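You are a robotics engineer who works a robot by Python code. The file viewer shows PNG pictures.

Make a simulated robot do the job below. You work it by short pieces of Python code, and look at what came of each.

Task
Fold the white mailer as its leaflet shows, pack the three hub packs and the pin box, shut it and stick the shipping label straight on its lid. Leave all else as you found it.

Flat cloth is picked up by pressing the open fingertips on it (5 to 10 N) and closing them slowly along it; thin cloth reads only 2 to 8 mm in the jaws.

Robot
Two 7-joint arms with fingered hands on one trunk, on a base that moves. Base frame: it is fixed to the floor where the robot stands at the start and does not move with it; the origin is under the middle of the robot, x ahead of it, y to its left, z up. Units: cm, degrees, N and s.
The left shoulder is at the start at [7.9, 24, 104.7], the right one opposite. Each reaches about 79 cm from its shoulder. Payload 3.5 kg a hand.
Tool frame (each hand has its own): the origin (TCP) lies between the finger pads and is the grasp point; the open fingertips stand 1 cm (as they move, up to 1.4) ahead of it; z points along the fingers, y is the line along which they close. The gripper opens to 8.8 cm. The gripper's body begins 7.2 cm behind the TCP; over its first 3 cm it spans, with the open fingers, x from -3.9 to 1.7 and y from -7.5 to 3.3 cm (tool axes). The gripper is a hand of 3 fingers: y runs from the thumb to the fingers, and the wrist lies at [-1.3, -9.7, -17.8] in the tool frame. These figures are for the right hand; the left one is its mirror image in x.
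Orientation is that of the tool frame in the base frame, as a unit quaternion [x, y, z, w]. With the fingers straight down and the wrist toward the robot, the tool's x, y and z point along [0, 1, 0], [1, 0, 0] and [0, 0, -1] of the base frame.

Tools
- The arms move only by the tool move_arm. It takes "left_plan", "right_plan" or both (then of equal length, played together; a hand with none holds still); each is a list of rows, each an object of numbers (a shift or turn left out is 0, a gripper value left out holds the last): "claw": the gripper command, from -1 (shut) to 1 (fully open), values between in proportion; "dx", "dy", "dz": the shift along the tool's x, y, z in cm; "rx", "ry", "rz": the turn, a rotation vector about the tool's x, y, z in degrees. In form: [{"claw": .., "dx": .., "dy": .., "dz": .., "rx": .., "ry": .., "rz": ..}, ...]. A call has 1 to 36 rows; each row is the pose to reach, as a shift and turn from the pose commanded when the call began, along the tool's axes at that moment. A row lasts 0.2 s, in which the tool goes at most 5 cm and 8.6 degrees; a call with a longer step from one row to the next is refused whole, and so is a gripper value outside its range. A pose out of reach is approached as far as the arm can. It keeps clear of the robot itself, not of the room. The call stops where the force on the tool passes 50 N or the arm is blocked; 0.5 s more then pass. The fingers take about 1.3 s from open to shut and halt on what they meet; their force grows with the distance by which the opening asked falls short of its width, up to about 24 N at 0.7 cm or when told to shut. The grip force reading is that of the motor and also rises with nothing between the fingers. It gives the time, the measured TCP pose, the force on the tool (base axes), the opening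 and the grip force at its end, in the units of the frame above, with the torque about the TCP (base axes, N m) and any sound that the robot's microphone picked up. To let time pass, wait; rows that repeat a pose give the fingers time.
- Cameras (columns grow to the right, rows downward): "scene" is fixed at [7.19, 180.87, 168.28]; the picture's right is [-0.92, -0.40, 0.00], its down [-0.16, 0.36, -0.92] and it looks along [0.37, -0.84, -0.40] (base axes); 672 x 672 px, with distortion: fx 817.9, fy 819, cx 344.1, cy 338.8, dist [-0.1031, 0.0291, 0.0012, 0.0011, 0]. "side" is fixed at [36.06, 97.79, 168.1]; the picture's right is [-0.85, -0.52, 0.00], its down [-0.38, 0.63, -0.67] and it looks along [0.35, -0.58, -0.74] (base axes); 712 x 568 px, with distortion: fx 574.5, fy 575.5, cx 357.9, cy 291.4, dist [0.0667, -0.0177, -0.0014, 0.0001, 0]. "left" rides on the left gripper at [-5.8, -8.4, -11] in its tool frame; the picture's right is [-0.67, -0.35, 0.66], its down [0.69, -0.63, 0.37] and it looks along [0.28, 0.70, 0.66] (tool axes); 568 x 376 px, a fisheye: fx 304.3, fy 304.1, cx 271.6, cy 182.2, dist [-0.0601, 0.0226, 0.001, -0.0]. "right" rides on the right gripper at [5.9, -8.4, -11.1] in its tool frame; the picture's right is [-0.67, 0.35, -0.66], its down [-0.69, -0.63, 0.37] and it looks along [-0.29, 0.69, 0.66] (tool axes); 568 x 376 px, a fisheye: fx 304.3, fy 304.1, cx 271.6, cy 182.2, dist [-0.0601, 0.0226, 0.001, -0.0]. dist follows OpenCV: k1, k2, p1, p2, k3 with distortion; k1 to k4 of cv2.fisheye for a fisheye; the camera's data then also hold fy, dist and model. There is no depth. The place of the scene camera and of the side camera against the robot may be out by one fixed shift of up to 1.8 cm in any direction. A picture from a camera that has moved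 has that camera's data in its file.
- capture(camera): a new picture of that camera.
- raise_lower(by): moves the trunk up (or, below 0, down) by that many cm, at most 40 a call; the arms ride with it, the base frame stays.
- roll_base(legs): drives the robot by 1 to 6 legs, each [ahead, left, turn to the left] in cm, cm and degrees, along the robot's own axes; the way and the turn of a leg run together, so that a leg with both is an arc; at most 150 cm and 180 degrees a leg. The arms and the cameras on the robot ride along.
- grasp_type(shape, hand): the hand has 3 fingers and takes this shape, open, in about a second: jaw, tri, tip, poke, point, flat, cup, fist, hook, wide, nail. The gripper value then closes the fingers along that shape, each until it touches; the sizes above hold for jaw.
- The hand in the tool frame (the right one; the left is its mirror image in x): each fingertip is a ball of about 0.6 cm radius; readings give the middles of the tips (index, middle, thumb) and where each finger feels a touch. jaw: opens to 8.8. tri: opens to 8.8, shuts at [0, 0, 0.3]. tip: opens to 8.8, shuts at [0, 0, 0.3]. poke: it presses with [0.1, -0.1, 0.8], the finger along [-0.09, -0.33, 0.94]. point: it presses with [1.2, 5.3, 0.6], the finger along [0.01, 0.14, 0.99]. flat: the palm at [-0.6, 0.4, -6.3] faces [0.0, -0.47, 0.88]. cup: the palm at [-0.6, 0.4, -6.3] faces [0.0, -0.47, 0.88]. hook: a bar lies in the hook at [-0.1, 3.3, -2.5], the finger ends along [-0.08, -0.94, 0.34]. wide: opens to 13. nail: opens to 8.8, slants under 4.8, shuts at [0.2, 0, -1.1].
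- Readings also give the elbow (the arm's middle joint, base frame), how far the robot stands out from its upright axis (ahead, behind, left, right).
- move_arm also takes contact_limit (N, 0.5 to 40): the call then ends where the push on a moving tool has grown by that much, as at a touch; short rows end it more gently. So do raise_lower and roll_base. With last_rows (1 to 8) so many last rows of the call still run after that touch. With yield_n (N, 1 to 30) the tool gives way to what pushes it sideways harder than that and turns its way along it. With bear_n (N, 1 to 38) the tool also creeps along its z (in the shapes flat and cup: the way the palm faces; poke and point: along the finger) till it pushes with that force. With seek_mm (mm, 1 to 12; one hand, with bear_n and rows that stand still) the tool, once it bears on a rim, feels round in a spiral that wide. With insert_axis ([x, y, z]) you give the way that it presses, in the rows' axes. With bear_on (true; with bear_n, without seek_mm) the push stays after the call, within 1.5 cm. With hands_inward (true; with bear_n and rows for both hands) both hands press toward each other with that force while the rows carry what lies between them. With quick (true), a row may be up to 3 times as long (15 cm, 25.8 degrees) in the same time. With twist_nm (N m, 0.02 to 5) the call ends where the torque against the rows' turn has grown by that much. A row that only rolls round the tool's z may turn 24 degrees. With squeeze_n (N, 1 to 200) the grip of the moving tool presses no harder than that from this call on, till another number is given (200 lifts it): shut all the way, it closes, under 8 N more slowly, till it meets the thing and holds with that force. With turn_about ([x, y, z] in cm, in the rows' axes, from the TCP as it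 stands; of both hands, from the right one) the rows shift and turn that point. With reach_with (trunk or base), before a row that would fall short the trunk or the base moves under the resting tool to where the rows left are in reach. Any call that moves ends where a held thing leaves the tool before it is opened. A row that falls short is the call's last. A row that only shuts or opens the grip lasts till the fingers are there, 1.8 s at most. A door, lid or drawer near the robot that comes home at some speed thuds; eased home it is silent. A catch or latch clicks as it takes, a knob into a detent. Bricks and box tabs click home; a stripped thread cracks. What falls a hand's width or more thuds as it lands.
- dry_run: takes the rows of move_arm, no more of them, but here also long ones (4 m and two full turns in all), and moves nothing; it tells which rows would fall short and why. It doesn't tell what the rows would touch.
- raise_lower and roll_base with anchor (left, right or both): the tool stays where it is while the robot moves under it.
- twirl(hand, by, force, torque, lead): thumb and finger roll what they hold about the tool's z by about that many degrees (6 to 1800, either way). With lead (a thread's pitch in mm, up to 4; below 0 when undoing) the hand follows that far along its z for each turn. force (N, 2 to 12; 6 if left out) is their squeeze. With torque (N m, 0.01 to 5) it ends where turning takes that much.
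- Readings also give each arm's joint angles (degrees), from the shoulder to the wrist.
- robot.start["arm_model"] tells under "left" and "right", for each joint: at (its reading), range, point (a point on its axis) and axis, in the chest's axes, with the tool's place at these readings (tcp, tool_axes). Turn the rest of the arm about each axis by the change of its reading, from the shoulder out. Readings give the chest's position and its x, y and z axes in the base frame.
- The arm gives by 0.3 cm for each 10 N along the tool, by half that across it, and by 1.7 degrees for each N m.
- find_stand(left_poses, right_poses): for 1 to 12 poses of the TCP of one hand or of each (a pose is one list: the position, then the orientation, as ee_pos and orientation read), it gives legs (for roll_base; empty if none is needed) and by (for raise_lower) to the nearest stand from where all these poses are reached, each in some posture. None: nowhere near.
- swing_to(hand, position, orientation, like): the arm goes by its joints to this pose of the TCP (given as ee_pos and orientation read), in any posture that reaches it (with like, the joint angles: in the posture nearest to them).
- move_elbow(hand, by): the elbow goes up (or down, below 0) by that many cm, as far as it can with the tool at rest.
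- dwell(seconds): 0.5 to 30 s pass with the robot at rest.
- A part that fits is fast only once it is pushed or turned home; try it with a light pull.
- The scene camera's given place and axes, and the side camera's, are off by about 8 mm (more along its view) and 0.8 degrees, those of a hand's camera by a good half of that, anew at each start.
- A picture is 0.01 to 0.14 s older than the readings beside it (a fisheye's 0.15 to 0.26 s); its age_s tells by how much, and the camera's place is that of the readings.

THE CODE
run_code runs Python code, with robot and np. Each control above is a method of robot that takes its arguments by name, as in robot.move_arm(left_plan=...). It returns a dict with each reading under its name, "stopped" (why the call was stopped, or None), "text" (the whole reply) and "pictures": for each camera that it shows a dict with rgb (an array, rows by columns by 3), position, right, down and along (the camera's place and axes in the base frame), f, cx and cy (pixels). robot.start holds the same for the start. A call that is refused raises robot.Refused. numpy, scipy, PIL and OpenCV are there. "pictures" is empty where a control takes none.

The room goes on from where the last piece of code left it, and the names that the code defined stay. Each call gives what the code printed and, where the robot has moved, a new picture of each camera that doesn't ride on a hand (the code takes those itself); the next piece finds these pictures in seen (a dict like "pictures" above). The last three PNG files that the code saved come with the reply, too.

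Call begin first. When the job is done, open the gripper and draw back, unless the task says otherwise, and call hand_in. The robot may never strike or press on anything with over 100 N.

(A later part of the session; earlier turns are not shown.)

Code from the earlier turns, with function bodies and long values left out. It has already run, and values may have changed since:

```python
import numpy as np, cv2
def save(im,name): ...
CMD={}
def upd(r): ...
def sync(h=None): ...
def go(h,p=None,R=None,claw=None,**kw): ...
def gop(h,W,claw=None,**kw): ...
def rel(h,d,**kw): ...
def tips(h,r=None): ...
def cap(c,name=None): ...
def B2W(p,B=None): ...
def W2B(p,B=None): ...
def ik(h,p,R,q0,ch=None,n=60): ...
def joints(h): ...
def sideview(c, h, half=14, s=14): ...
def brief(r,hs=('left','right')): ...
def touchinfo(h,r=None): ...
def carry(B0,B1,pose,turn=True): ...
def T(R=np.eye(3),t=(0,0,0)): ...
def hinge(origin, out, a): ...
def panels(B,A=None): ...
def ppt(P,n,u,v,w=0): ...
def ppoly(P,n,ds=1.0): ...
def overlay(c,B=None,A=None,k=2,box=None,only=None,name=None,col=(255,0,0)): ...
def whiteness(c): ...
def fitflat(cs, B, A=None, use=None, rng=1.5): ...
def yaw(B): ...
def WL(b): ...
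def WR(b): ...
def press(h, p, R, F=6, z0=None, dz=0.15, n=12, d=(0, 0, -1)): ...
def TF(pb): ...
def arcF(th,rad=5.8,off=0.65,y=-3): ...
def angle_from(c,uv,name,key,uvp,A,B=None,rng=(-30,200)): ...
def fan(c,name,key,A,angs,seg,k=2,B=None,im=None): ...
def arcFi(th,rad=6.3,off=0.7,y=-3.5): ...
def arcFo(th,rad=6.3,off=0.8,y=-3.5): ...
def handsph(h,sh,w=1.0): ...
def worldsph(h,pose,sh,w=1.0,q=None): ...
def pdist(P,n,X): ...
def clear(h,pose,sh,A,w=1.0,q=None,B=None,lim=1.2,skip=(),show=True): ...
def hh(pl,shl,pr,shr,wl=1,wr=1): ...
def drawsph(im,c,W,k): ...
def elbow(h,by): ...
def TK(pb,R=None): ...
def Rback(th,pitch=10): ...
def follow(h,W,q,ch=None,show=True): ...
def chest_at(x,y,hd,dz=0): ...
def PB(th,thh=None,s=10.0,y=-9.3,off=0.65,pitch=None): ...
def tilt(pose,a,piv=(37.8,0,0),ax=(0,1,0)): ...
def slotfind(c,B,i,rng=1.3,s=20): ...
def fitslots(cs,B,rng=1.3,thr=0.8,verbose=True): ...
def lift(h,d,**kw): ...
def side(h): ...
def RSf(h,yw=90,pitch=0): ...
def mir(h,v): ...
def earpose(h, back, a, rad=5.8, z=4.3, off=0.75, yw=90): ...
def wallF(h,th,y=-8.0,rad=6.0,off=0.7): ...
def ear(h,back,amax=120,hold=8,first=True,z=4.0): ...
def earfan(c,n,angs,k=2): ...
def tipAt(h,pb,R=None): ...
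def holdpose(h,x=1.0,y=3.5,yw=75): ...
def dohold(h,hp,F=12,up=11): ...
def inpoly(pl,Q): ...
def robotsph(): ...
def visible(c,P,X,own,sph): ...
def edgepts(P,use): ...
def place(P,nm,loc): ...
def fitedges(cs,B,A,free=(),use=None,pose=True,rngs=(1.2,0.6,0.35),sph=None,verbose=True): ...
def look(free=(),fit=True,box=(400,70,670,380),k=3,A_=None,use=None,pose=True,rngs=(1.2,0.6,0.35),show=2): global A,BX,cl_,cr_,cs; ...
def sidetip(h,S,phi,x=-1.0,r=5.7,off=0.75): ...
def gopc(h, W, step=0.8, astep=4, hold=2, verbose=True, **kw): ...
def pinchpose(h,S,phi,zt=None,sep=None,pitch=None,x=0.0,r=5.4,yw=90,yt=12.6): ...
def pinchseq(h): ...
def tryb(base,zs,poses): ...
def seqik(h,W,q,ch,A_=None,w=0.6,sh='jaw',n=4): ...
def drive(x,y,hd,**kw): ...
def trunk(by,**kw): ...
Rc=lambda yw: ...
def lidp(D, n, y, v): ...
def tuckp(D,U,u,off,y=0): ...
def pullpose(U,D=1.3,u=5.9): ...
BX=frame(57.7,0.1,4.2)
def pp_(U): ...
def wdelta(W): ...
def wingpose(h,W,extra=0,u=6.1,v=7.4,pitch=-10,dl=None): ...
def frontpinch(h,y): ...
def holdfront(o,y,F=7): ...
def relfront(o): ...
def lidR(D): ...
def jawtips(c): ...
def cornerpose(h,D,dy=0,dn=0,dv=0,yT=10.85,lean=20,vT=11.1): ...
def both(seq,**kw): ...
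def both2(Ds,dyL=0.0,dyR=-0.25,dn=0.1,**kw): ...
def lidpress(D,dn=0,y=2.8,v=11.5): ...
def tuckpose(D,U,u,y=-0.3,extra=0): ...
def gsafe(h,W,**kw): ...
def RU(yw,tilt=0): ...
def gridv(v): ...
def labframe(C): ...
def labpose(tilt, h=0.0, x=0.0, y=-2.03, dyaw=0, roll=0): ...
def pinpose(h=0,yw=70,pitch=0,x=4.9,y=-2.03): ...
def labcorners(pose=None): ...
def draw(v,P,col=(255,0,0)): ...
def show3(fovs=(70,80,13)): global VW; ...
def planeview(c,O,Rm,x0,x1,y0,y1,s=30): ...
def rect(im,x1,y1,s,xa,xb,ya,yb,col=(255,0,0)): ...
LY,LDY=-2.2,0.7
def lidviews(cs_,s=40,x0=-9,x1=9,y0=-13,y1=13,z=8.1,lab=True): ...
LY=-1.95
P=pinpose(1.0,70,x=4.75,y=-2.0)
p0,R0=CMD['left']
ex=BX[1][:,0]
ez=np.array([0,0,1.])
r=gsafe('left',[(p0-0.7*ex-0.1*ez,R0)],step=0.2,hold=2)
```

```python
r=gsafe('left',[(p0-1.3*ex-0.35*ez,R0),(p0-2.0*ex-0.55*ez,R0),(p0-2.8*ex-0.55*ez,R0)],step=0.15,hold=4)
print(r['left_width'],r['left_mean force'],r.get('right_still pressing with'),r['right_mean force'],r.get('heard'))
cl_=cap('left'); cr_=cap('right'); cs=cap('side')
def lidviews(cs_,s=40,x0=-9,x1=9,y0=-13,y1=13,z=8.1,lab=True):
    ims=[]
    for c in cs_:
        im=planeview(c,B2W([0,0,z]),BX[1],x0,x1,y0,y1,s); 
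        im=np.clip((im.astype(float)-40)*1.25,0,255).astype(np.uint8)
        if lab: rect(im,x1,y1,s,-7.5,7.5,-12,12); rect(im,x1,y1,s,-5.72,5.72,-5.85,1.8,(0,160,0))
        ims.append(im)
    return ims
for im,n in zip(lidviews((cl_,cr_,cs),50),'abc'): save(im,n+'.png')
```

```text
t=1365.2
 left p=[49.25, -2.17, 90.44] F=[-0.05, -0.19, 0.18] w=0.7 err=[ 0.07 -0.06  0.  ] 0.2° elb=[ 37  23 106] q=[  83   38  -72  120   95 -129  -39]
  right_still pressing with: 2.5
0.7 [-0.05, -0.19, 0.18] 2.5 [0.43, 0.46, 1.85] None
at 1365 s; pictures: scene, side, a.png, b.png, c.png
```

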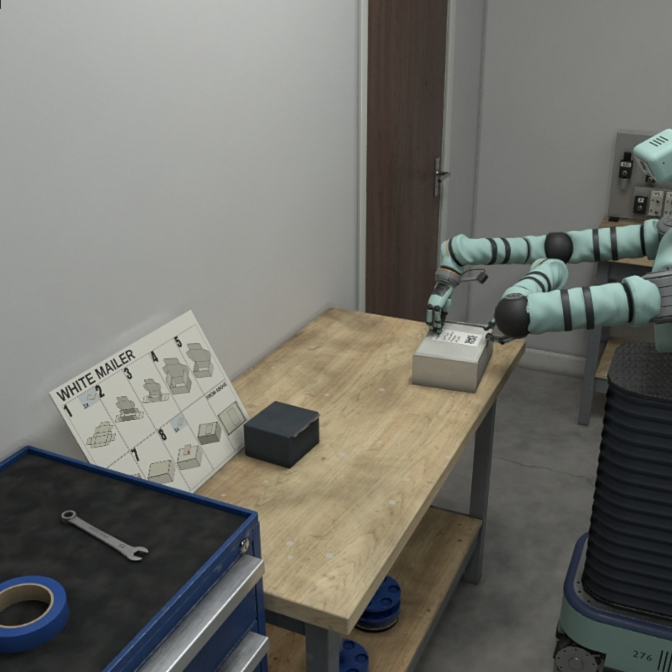

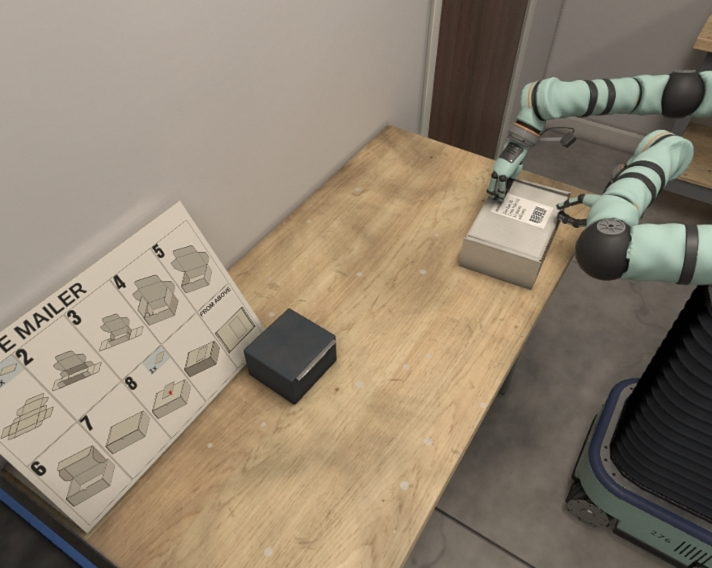

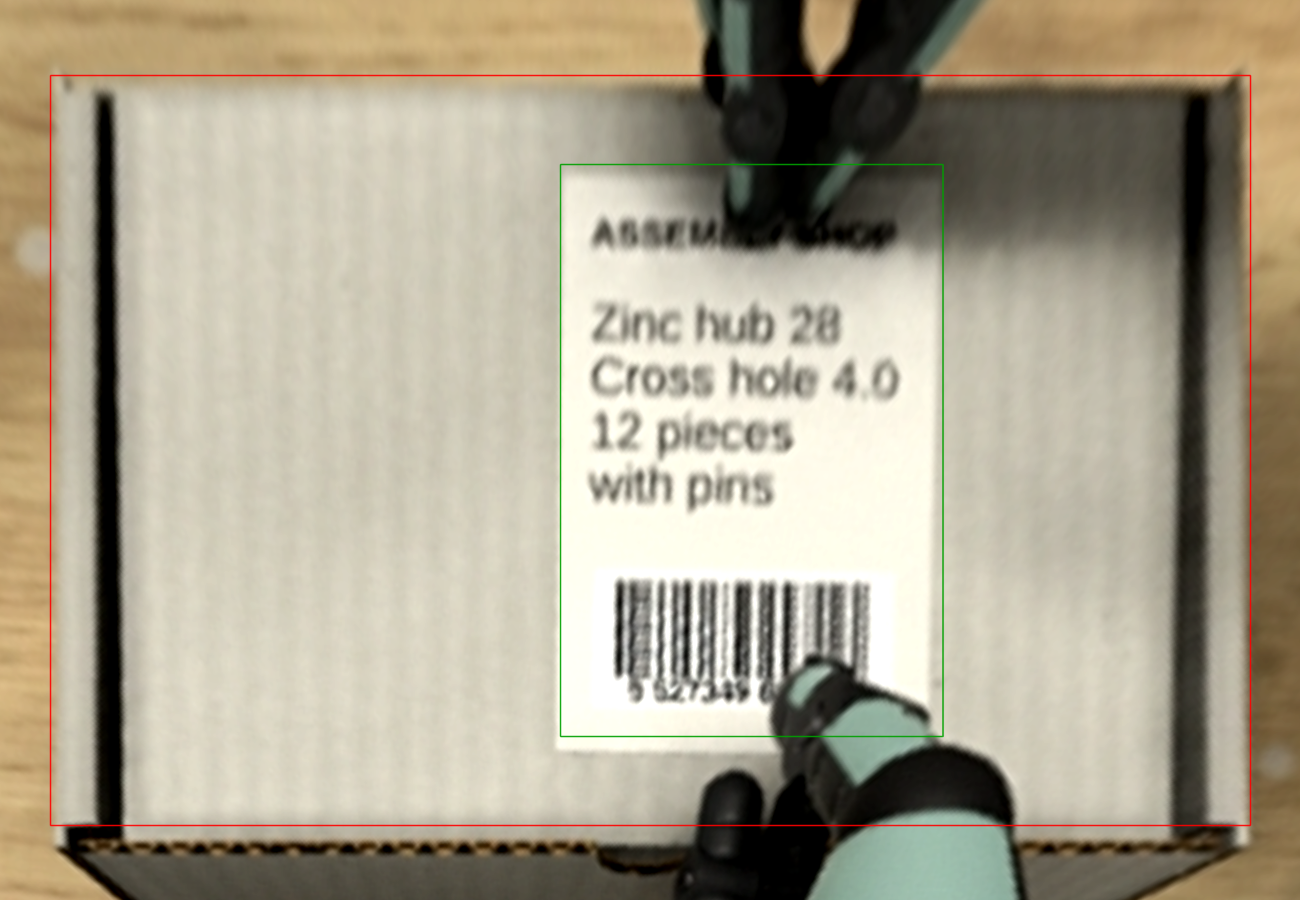

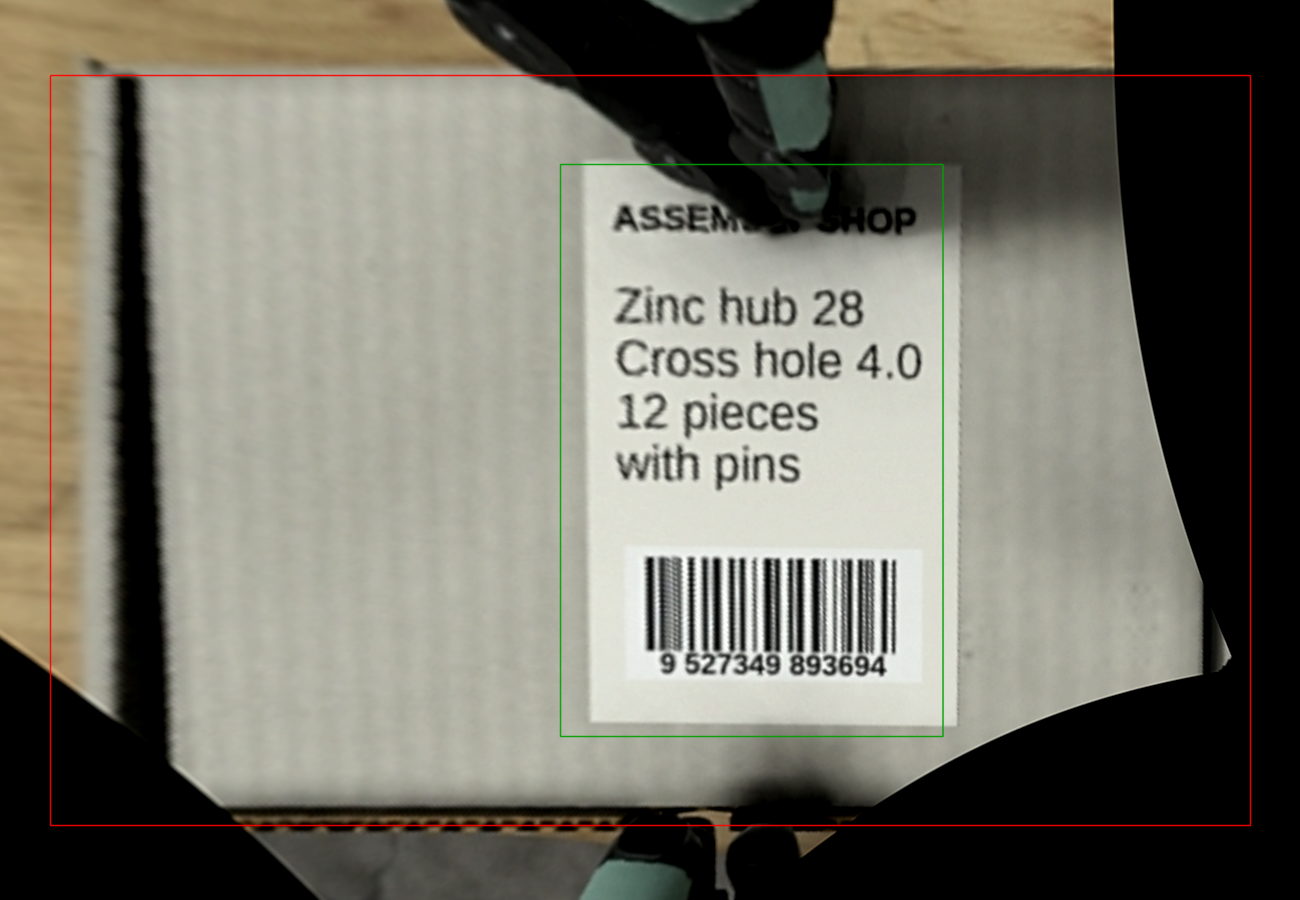

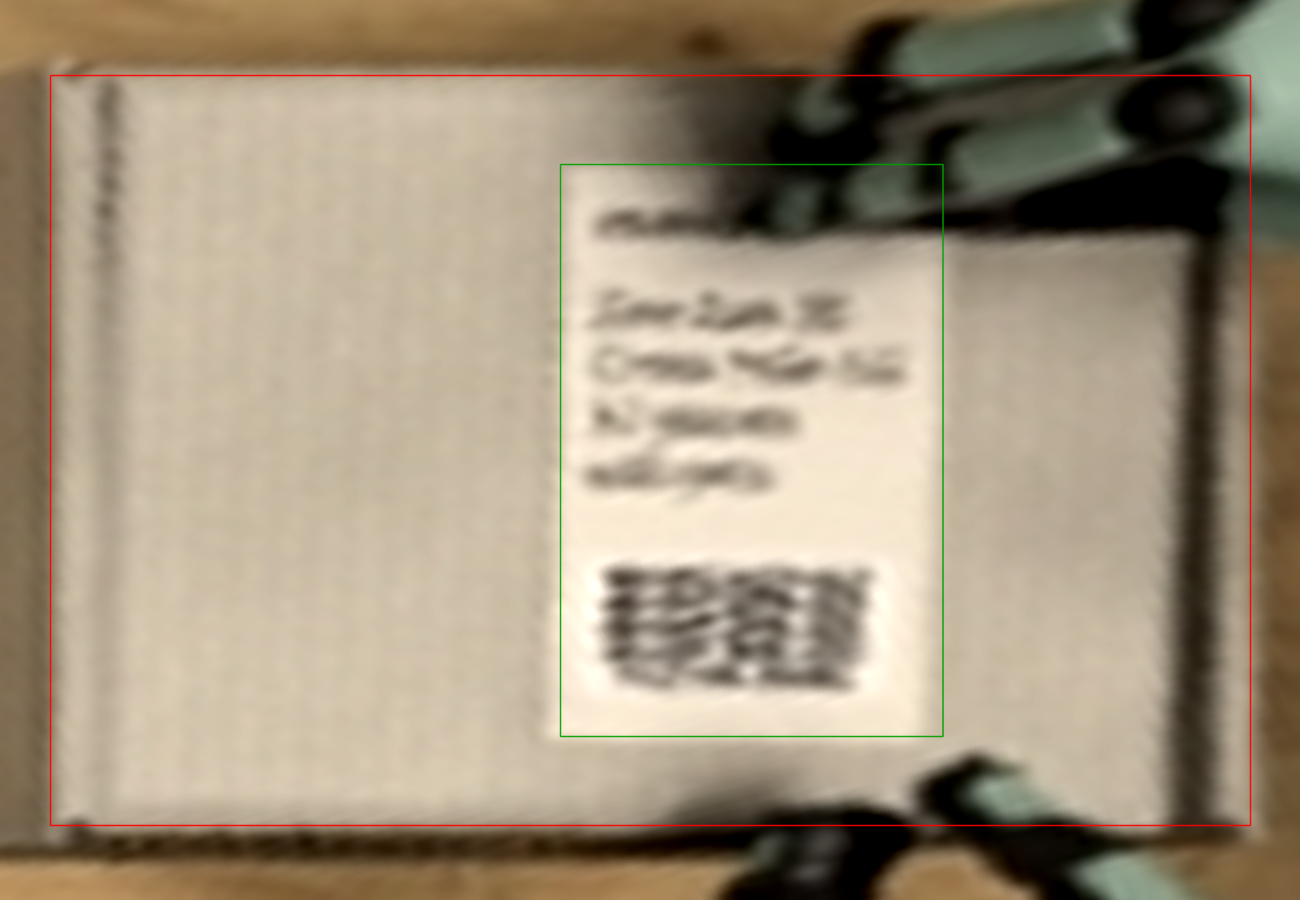

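```python
r=gop('left',[(p0-4.5*ex+2*ez,R0),(p0-4.5*ex+5*ez+np.array([0,3,0]),R0),(p0-2*ex+8*ez+np.array([0,14,0]),R0)],step=1.5,hold=1)
r=upd(robot.move_arm(right_plan=[{'dz':0.0}]*10,bear_n=6)); sync('right')
print('pin',r['right_mean force'],W2B(tips('right')).round(2),r.get('heard'))
RP=RSf('right',70,0)
def dab(x,y,F=7,n=10):
    # press the shut right fingertips on the label at box (x,y)
    c=np.array([-0.15,-0.15,0.3])
    def P(h): return (B2W([x,y,8.1+0.6+h])-RP@c,RP)
    up=(CMD['right'][0]*[1,1,0]+[0,0,P(1.3)[0][2]],RP)
    gsafe('right',[up],step=0.5,verbose=False)
    gsafe('right',[P(1.3),P(0.35)],step=1.2,hold=2,verbose=False)
    r=upd(robot.move_arm(right_plan=[{'dz':0.0}]*n,bear_n=F)); sync('right')
    print((x,y),r['right_mean force'],W2B(tips('right')).round(2).tolist(),r.get('right_touch'),r.get('heard'),r['stopped'])
    return r
r=dab(0,-2.03)
cl_=cap('left'); cr_=cap('right'); cs=cap('side')
for im,n in zip(lidviews((cl_,cr_,cs),40),'abc'): save(im,n+'.png')
```

```text
t=1369.2
 left p=[50.31, 11.99, 98.98] F=[-0.1, 0.7, 0.3] w=0.7 err=[ 0.33  0.03 -0.01] 0.2° elb=[ 30  36 111] q=[  77   67  -52  132  104 -123  -60]
  right_still pressing with: 2.5
pin [0.41, -1.12, 5.6] [[ 4.56 -2.    8.68]
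 [ 5.85 -2.56  8.82]
 [ 4.88 -2.85  8.81]] None
(0, -2.03) [-0.53, -0.87, 5.97] [[-0.55, -1.73, 8.49], [0.75, -2.29, 8.63], [-0.28, -2.56, 8.66]] [None, None, [0.2, -0.59, 0.59]] None None
at 1376 s; pictures: scene, side, a.png, b.png, c.png
```

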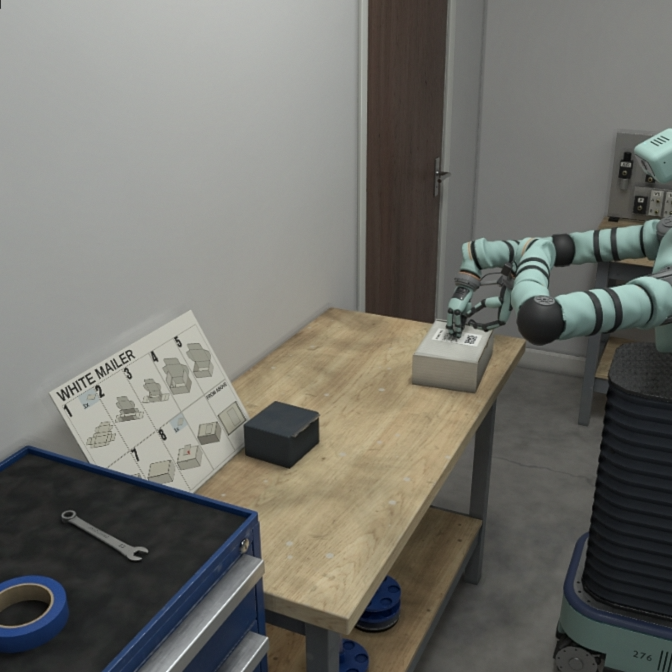

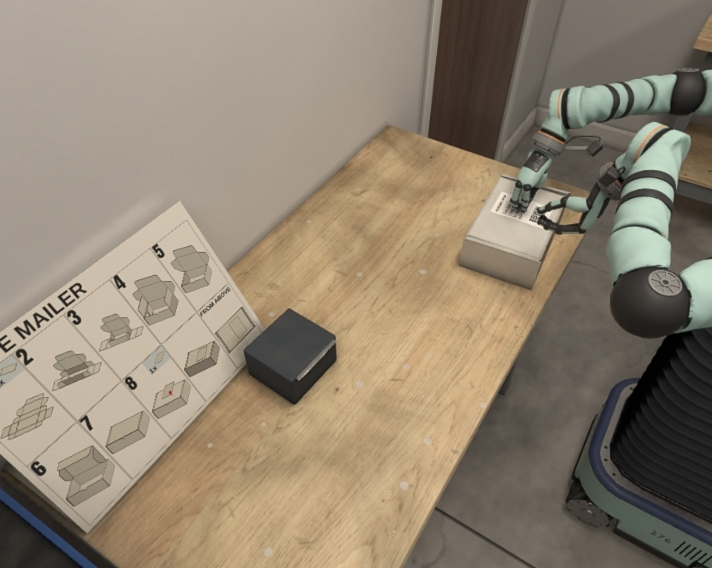

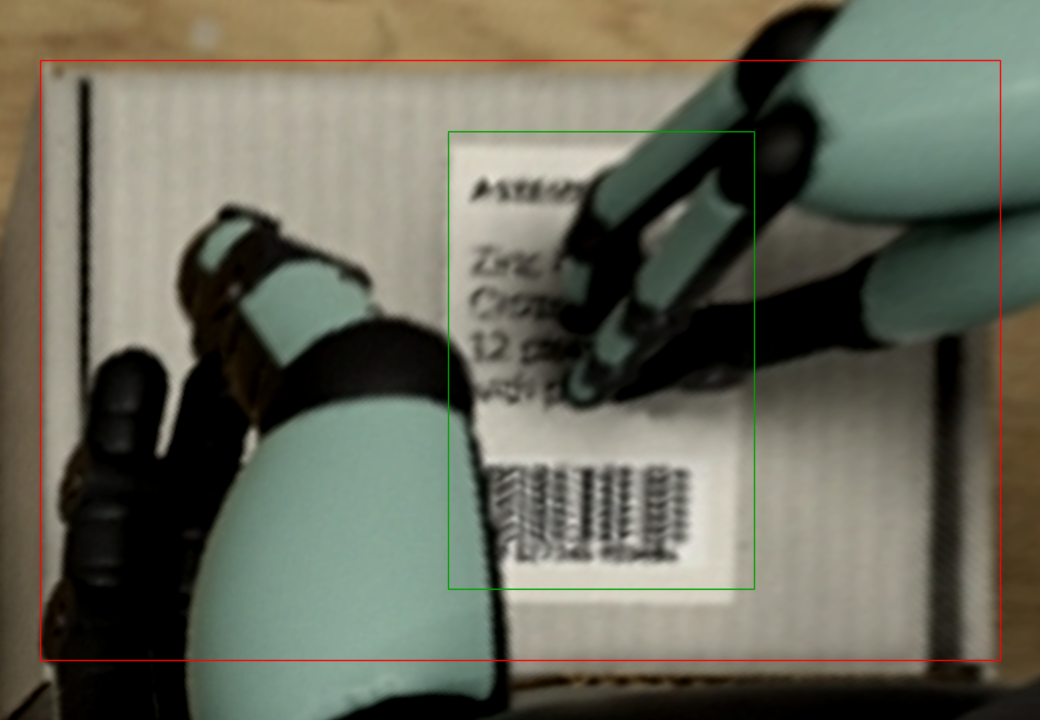

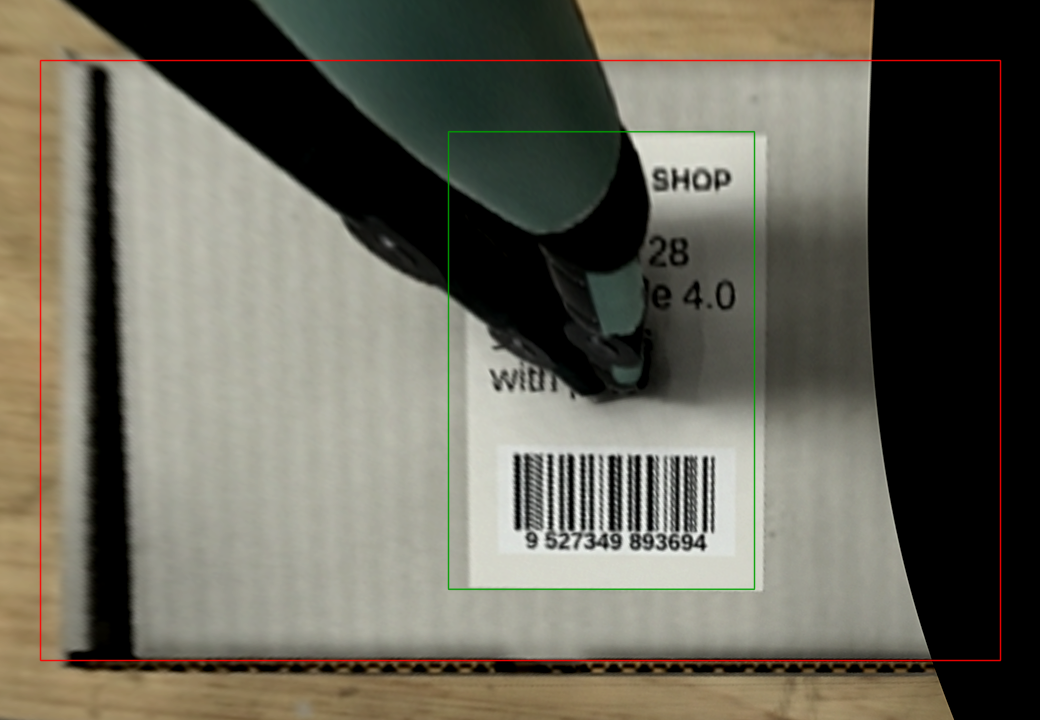

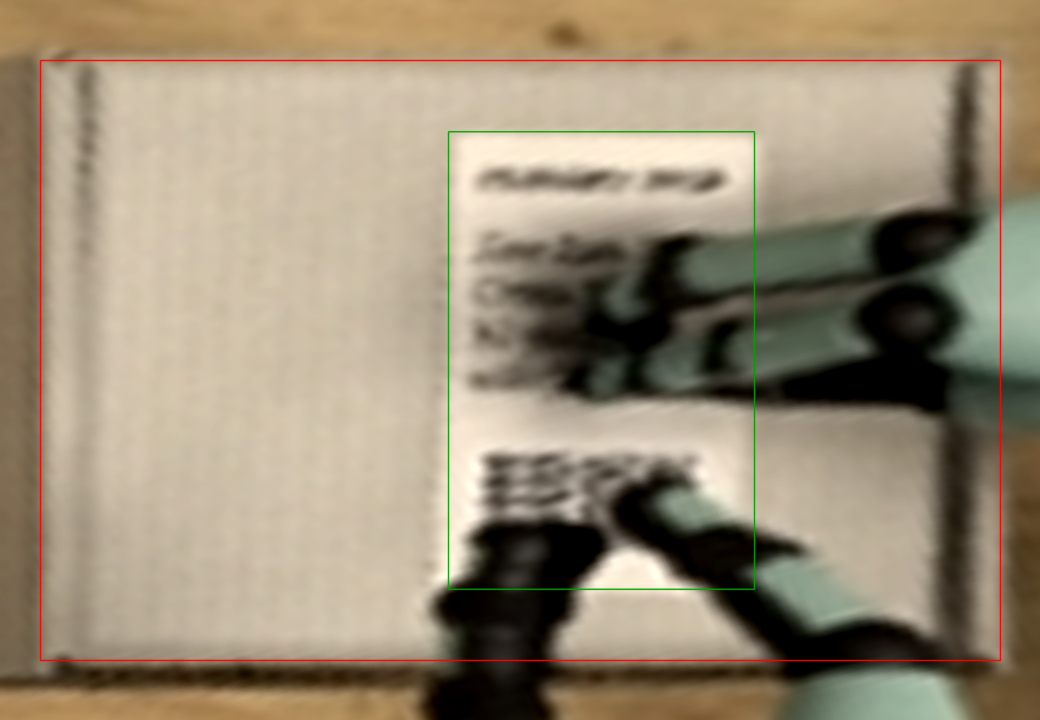

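```python
r=rel('left',[0,10,2],step=2)
for x,y in [(-2.3,-2.03),(-4.5,-2.03),(-4.5,0.6),(-1.5,0.6),(1.5,0.6),(4.5,0.6),(4.5,-2.03),(4.5,-4.7),(1.5,-4.7),(-1.5,-4.7),(-4.5,-4.7),(2.3,-2.03)]:
    r=dab(x,y,F=8,n=10)
    if r['stopped']: break
r=dab(0,-2.03,F=10,n=15)
r=gsafe('right',[(CMD['right'][0]+[0,0,1.5],RP)],step=0.5,verbose=False)
r=gsafe('right',[(B2W([4,-4,17]),RP)],step=1.5,hold=2)
cl_=cap('left'); cr_=cap('right'); cs=cap('side')
for im,n in zip(lidviews((cl_,cr_,cs),45),'abc'): save(im,n+'.png')
```

```text
t=1377.8
 left p=[50.26, 21.88, 101.05] F=[0.2, -0.3, 0.3] w=0.7 err=[ 0.28 -0.08  0.06] 0.1° elb=[ 21  42 113] q=[  60   85  -36  131  102 -107  -85]
  right_touch: [None, None, [0.06, -0.64, 0.7]]
(-2.3, -2.03) [-0.58, -1.03, 7.36] [[-2.7, -1.29, 8.49], [-1.41, -1.86, 8.63], [-2.46, -2.12, 8.59]] [None, None, [0.19, -0.62, 0.69]] None None
(-4.5, -2.03) [0.17, -1.13, 6.78] [[-4.91, -1.44, 8.31], [-3.61, -2.0, 8.45], [-4.6, -2.26, 8.47]] [None, None, [0.14, -0.56, 0.79]] None None
(-4.5, 0.6) [-0.2, 0.22, 6.35] [[-5.15, 1.04, 8.26], [-3.86, 0.47, 8.4], [-4.97, 0.23, 8.35]] [None, None, [0.1, -0.49, 0.75]] None None
(-1.5, 0.6) [-0.13, -1.44, 7.08] [[-1.87, 1.24, 8.51], [-0.57, 0.67, 8.65], [-1.49, 0.4, 8.72]] [None, None, [0.15, -0.69, 0.68]] None None
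(1.5, 0.6) [-0.26, -1.34, 7.42] [[0.88, 1.22, 8.51], [2.18, 0.66, 8.65], [1.15, 0.41, 8.63]] [None, None, [0.07, -0.55, 0.72]] None None
(4.5, 0.6) [0.59, -1.01, 7.7] [[4.17, 1.12, 8.54], [5.46, 0.55, 8.68], [4.43, 0.31, 8.66]] [None, None, [0.16, -0.54, 0.74]] None None
(4.5, -2.03) [0.31, -1.82, 7.69] [[3.97, -1.54, 8.7], [5.26, -2.11, 8.84], [4.24, -2.35, 8.82]] [None, None, [0.09, -0.59, 0.78]] None None
(4.5, -4.7) [0.51, -1.0, 7.35] [[3.82, -4.17, 8.69], [5.11, -4.74, 8.83], [4.09, -4.98, 8.81]] [None, None, [0.11, -0.53, 0.66]] None None
(1.5, -4.7) [-0.74, -1.2, 7.24] [[0.93, -4.15, 8.53], [2.23, -4.72, 8.67], [1.19, -4.96, 8.6]] [None, None, [0.22, -0.58, 0.65]] None None
(-1.5, -4.7) [-0.18, -0.48, 7.0] [[-2.01, -4.29, 8.48], [-0.72, -4.85, 8.62], [-1.79, -5.11, 8.72]] [None, None, [0.03, -0.5, 0.66]] None None
(-4.5, -4.7) [0.38, 0.4, 6.86] [[-4.9, -4.07, 8.36], [-3.61, -4.64, 8.5], [-4.55, -4.78, 8.51]] [None, None, [0.09, -0.33, 0.57]] None None
(2.3, -2.03) [-0.62, -1.07, 7.53] [[1.8, -1.71, 8.61], [3.1, -2.28, 8.75], [2.08, -2.57, 8.74]] [None, None, [0.12, -0.46, 0.68]] None None
(0, -2.03) [0.0, -1.89, 9.68] [[-0.42, -1.39, 8.37], [0.87, -1.97, 8.52], [-0.15, -2.26, 8.5]] [None, None, [0.1, -0.57, 0.86]] None None
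t=1441.5
 right p=[61.02, -3.13, 96.59] F=[0.04, -0.24, -0.29] w=0.01 err=[ 0.07  0.14 -0.46] 0.4° elb=[ 39 -32 108] q=[ 90  22 -48  57 110 -85  -3]
at 1442 s; pictures: scene, side, a.png, b.png, c.png
```

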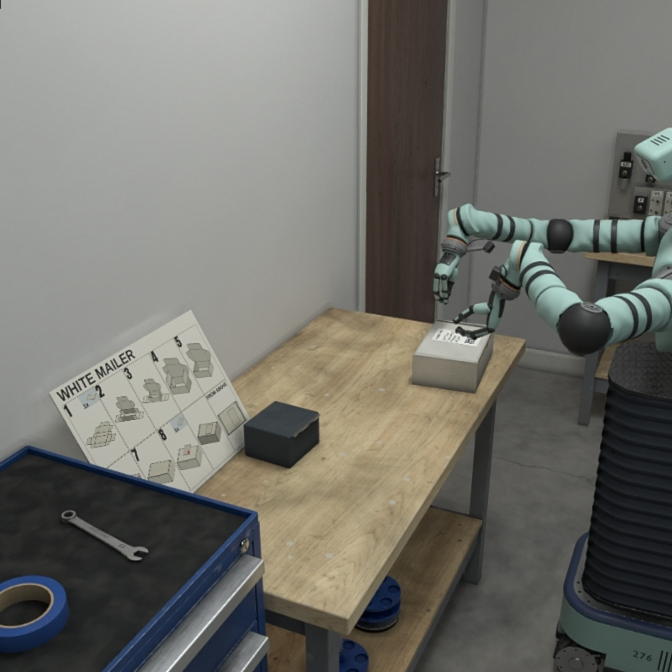

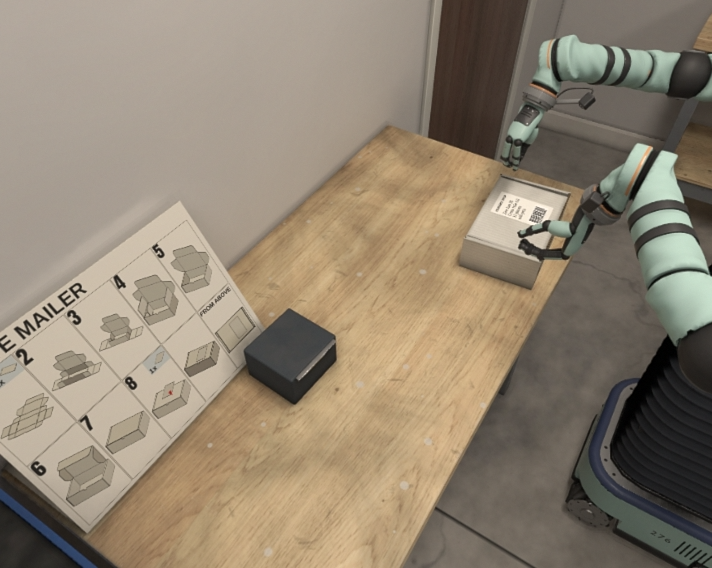

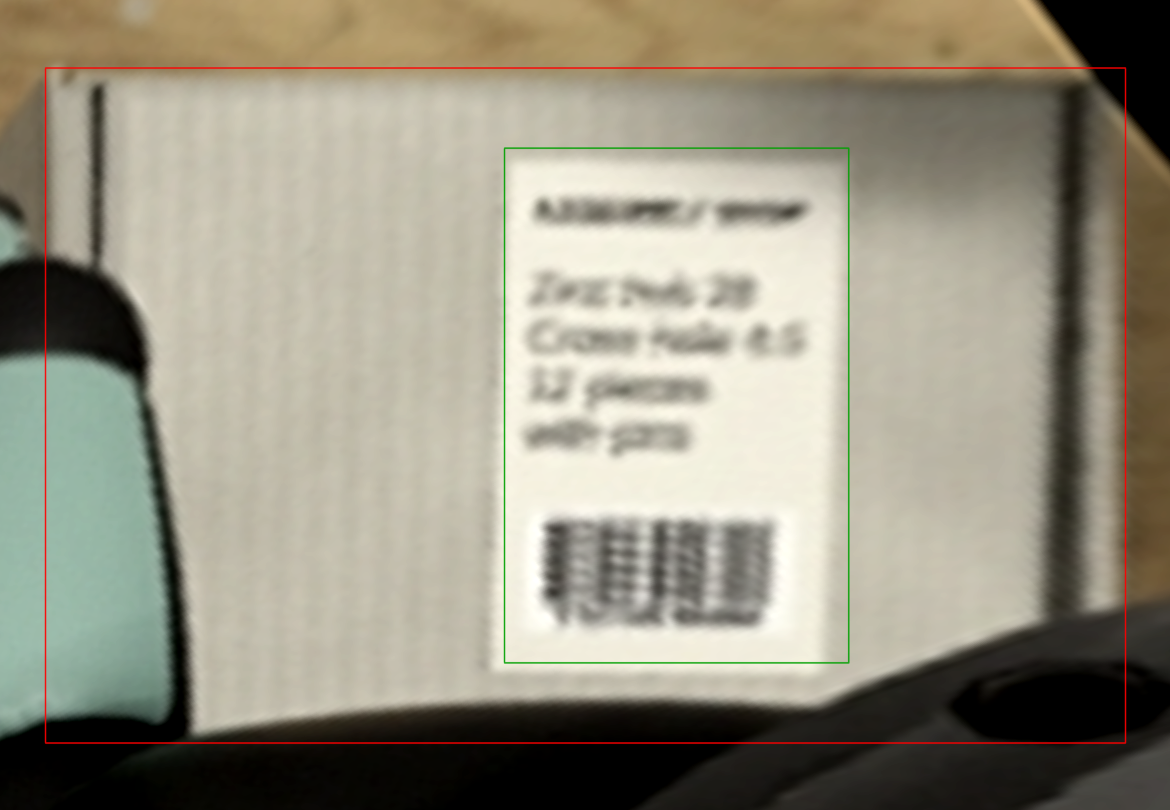

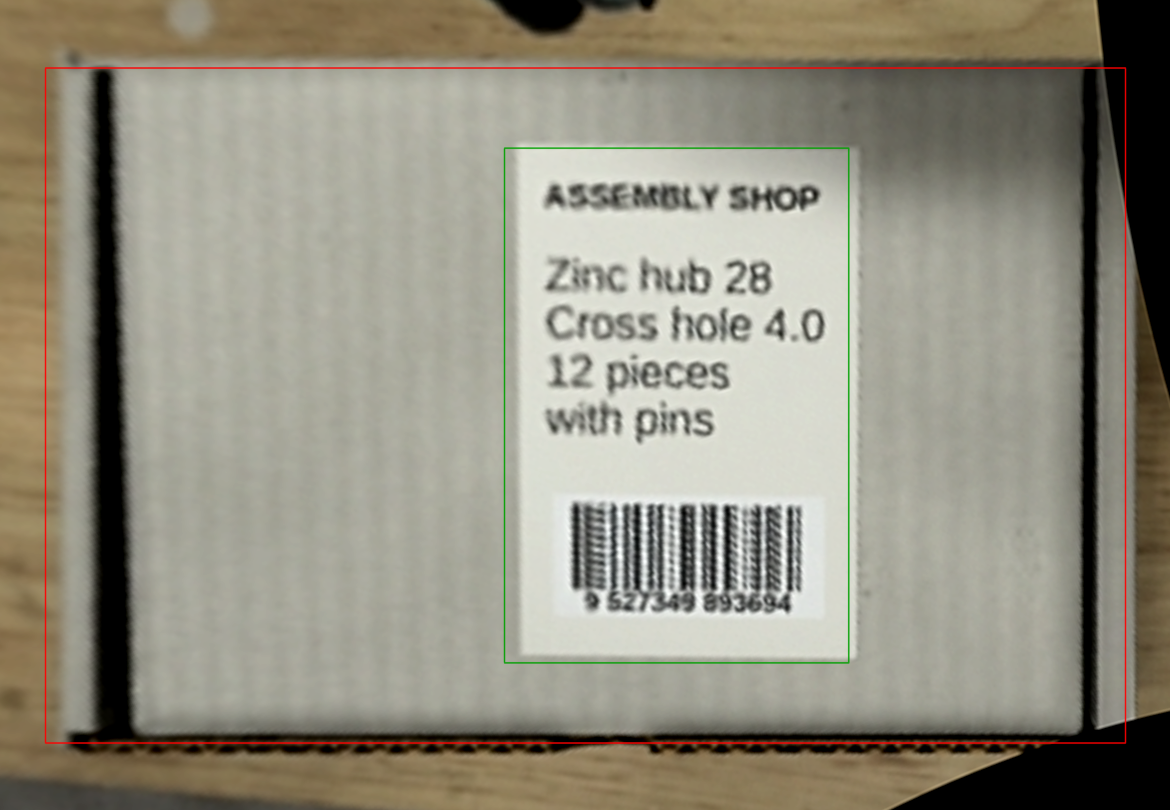

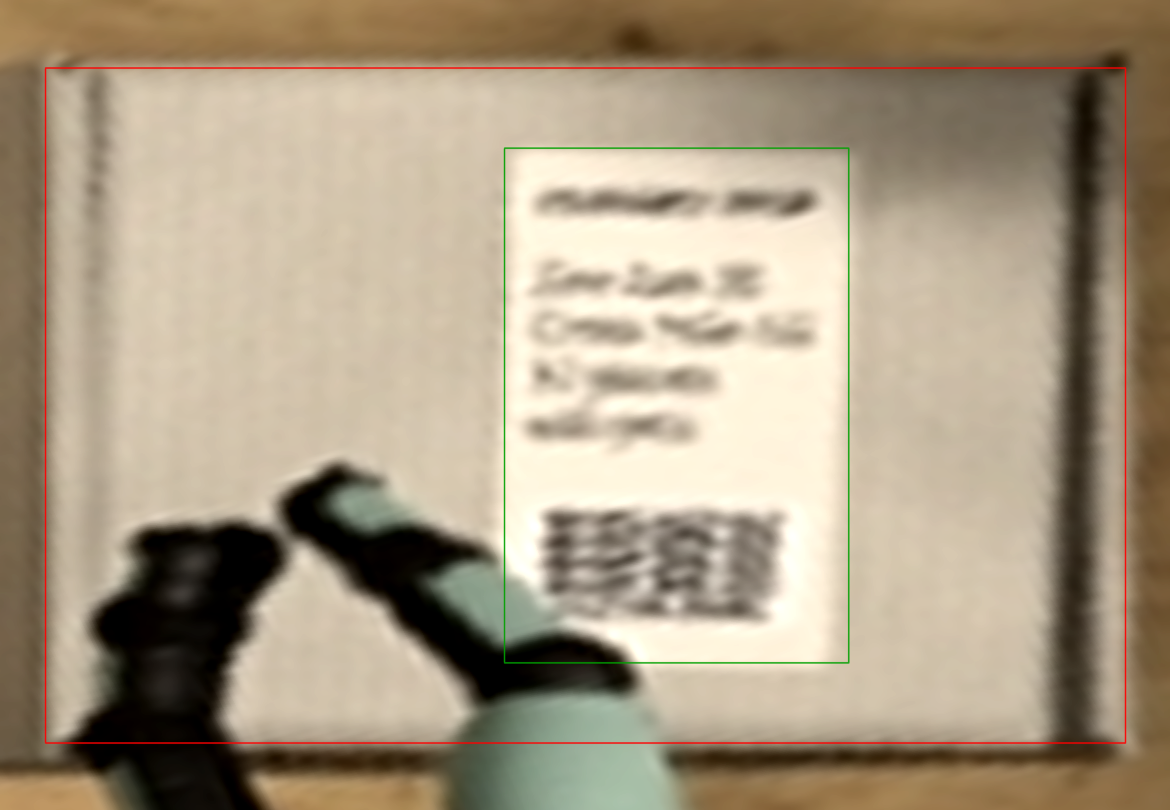

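```python
before=cr_; Pobs=CMD['right']
r=dab(0,-2.03,F=2.5,n=8)
Rr=CMD['right'][1]; d=Rr.T@BX[1][:,0]
for k in range(2):
    rows=[dict(dx=float(d[0]*s),dy=float(d[1]*s),dz=0.0) for s in (0.1,0.2,0.3,0.4,0.4,0.4,0.4)]
    r=upd(robot.move_arm(right_plan=rows,bear_n=2.5)); sync('right')
    print(r['right_mean force'],W2B(tips('right')).round(2).tolist(),r['stopped'])
r=gsafe('right',[(CMD['right'][0]+[0,0,1.5],RP)],step=0.5,verbose=False)
r=gsafe('right',[Pobs],step=1.5,hold=3)
cr_=cap('right'); cs=cap('side')
ims=lidviews((before,cr_),45); save(np.vstack(ims),'a.png')
```

```text
(0, -2.03) [0.0, -0.47, 1.4] [[-0.67, -1.51, 8.47], [0.67, -2.08, 8.57], [-0.23, -2.38, 8.56]] None None None
[-1.0, 0.1, 2.72] [[-0.17, -1.56, 8.55], [1.16, -2.13, 8.65], [0.14, -2.35, 8.57]] None
[-0.88, 0.01, 2.53] [[0.13, -1.51, 8.58], [1.47, -2.09, 8.68], [0.45, -2.31, 8.6]] None
t=1456.5
 right p=[61.1, -3.23, 96.8] F=[0.07, 0.01, -0.09] w=0.01 err=[ 0.15  0.04 -0.25] 0.2° elb=[ 39 -32 108] q=[ 90  21 -47  57 110 -86  -2]
at 1457 s; pictures: scene, side, a.png
```

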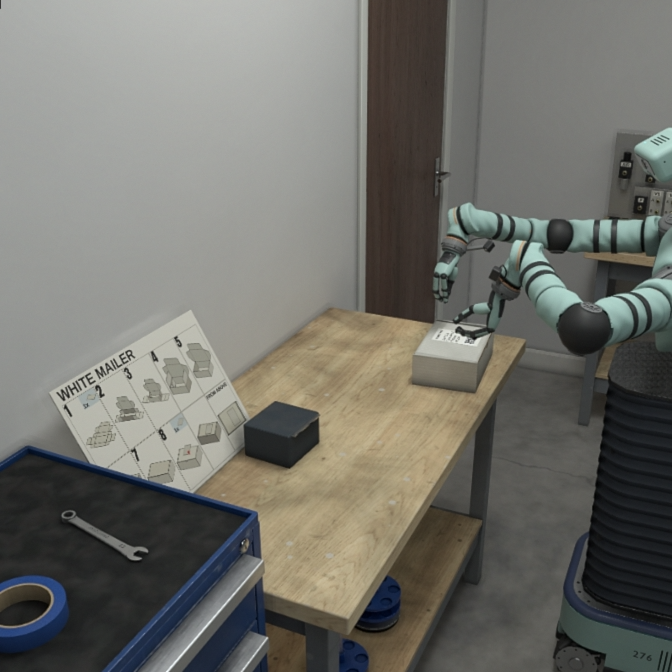

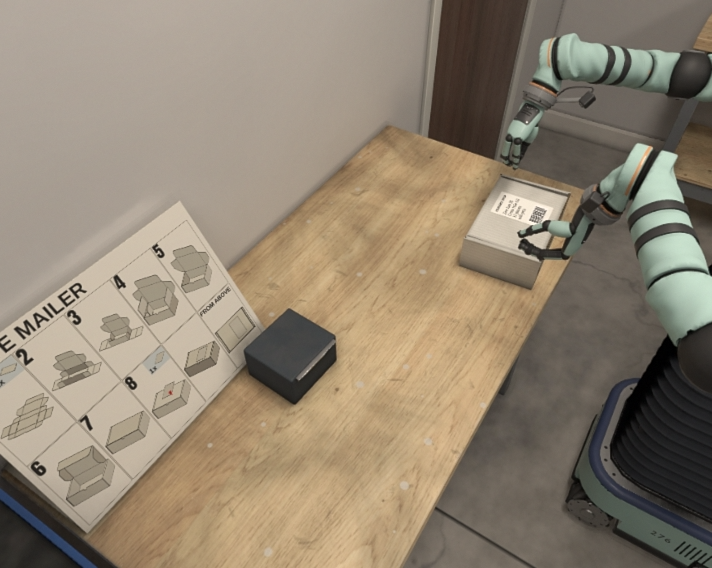

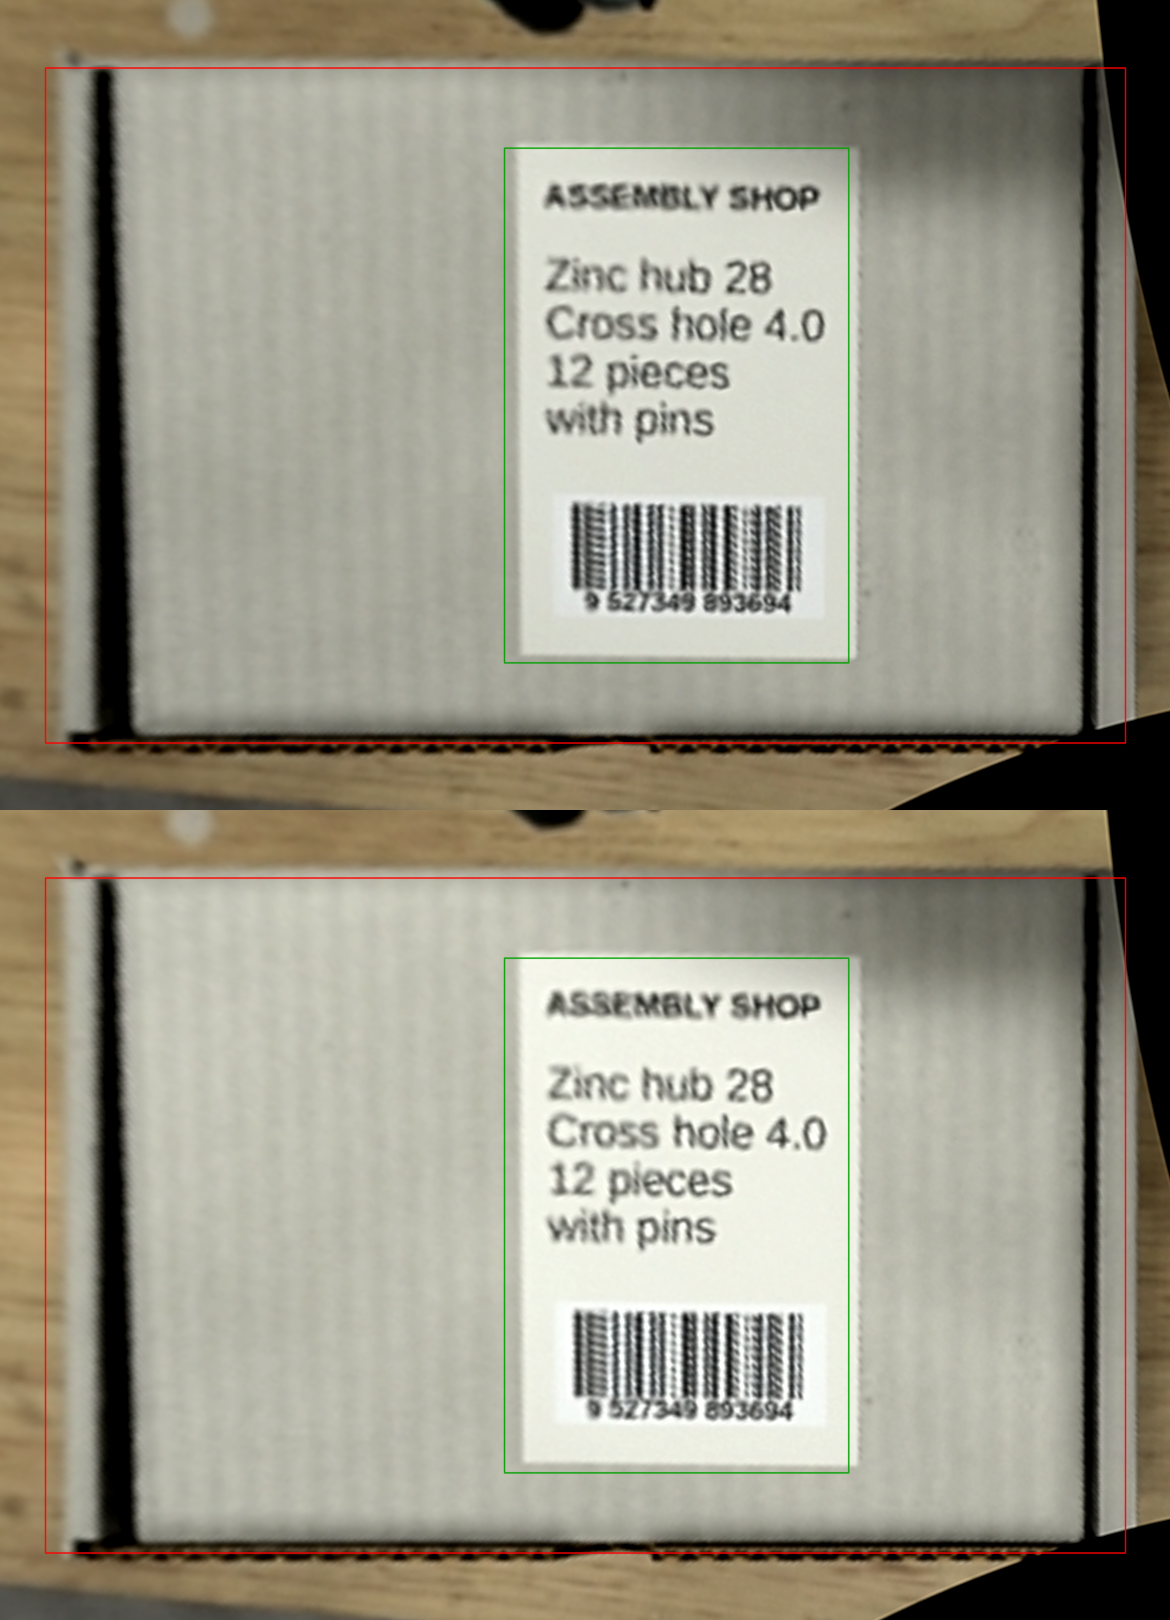

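```python
for y in (-2.3,-0.85,0.6,-3.75,-5.2):
    r=dab(-4.6,y,F=5,n=6)
    Rr=CMD['right'][1]; d=Rr.T@BX[1][:,0]
    rows=[dict(dx=float(d[0]*s),dy=float(d[1]*s),dz=-0.03*float(s)) for s in list(np.linspace(0.45,9.4,21))+[9.4,9.4]]
    r=upd(robot.move_arm(right_plan=rows,bear_n=5)); sync('right')
    print('  end',r['right_mean force'],W2B(tips('right')).round(2).tolist(),r['stopped'],r.get('heard'))
    if r['stopped']: break
r=gsafe('right',[(CMD['right'][0]+[0,0,1.5],RP)],step=0.5,verbose=False)
r=gsafe('right',[Pobs],step=1.5,hold=3)
cr_=cap('right'); cs=cap('side')
ims=lidviews((before,cr_),45); save(np.vstack(ims),'a.png')
```

```text
(-4.6, -2.3) [-0.11, -0.46, 2.13] [[-5.12, -1.74, 8.33], [-3.79, -2.33, 8.43], [-4.8, -2.62, 8.29]] [None, None, [0.15, -0.57, 0.7]] None None
  end [-2.45, 0.0, 5.07] [[4.4, -1.79, 8.52], [5.65, -2.32, 8.78], [4.53, -2.54, 8.69]] None None
(-4.6, -0.85) [0.32, -0.58, 2.38] [[-5.25, -0.36, 8.3], [-3.95, -0.89, 8.4], [-4.88, -1.17, 8.31]] [None, None, [0.09, -0.47, 0.66]] None None
  end [-1.76, -0.37, 5.21] [[4.1, -0.37, 8.58], [5.45, -0.94, 8.78], [4.27, -1.2, 8.69]] None None
(-4.6, 0.6) [0.52, -0.21, 2.29] [[-4.99, 1.18, 8.24], [-3.65, 0.6, 8.45], [-4.68, 0.28, 8.31]] [None, None, [0.14, -0.49, 0.68]] None None
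  end [-1.99, 0.32, 5.15] [[4.44, 1.27, 8.59], [5.78, 0.69, 8.79], [4.64, 0.52, 8.67]] None None
(-4.6, -3.75) [-0.14, -0.53, 2.42] [[-5.27, -3.44, 8.2], [-3.93, -4.0, 8.4], [-5.0, -4.28, 8.36]] [None, None, [0.3, -0.58, 0.65]] None None
  end [-1.87, -0.26, 5.66] [[4.11, -3.22, 8.52], [5.47, -3.9, 8.78], [4.37, -4.13, 8.6]] None None
(-4.6, -5.2) [0.02, -0.52, 2.44] [[-4.89, -4.68, 8.27], [-3.62, -5.25, 8.47], [-4.72, -5.51, 8.34]] [None, None, [0.28, -0.64, 0.68]] None None
  end [-1.98, -0.25, 5.42] [[4.48, -4.77, 8.61], [5.63, -5.33, 8.8], [4.65, -5.56, 8.69]] None None
t=1512.7
 right p=[61.11, -3.14, 96.91] F=[0.02, -0.38, 0.23] w=0.01 err=[ 0.16  0.13 -0.14] 0.1° elb=[ 39 -32 108] q=[ 89  20 -44  57 107 -88  -2]
at 1513 s; pictures: scene, side, a.png
```

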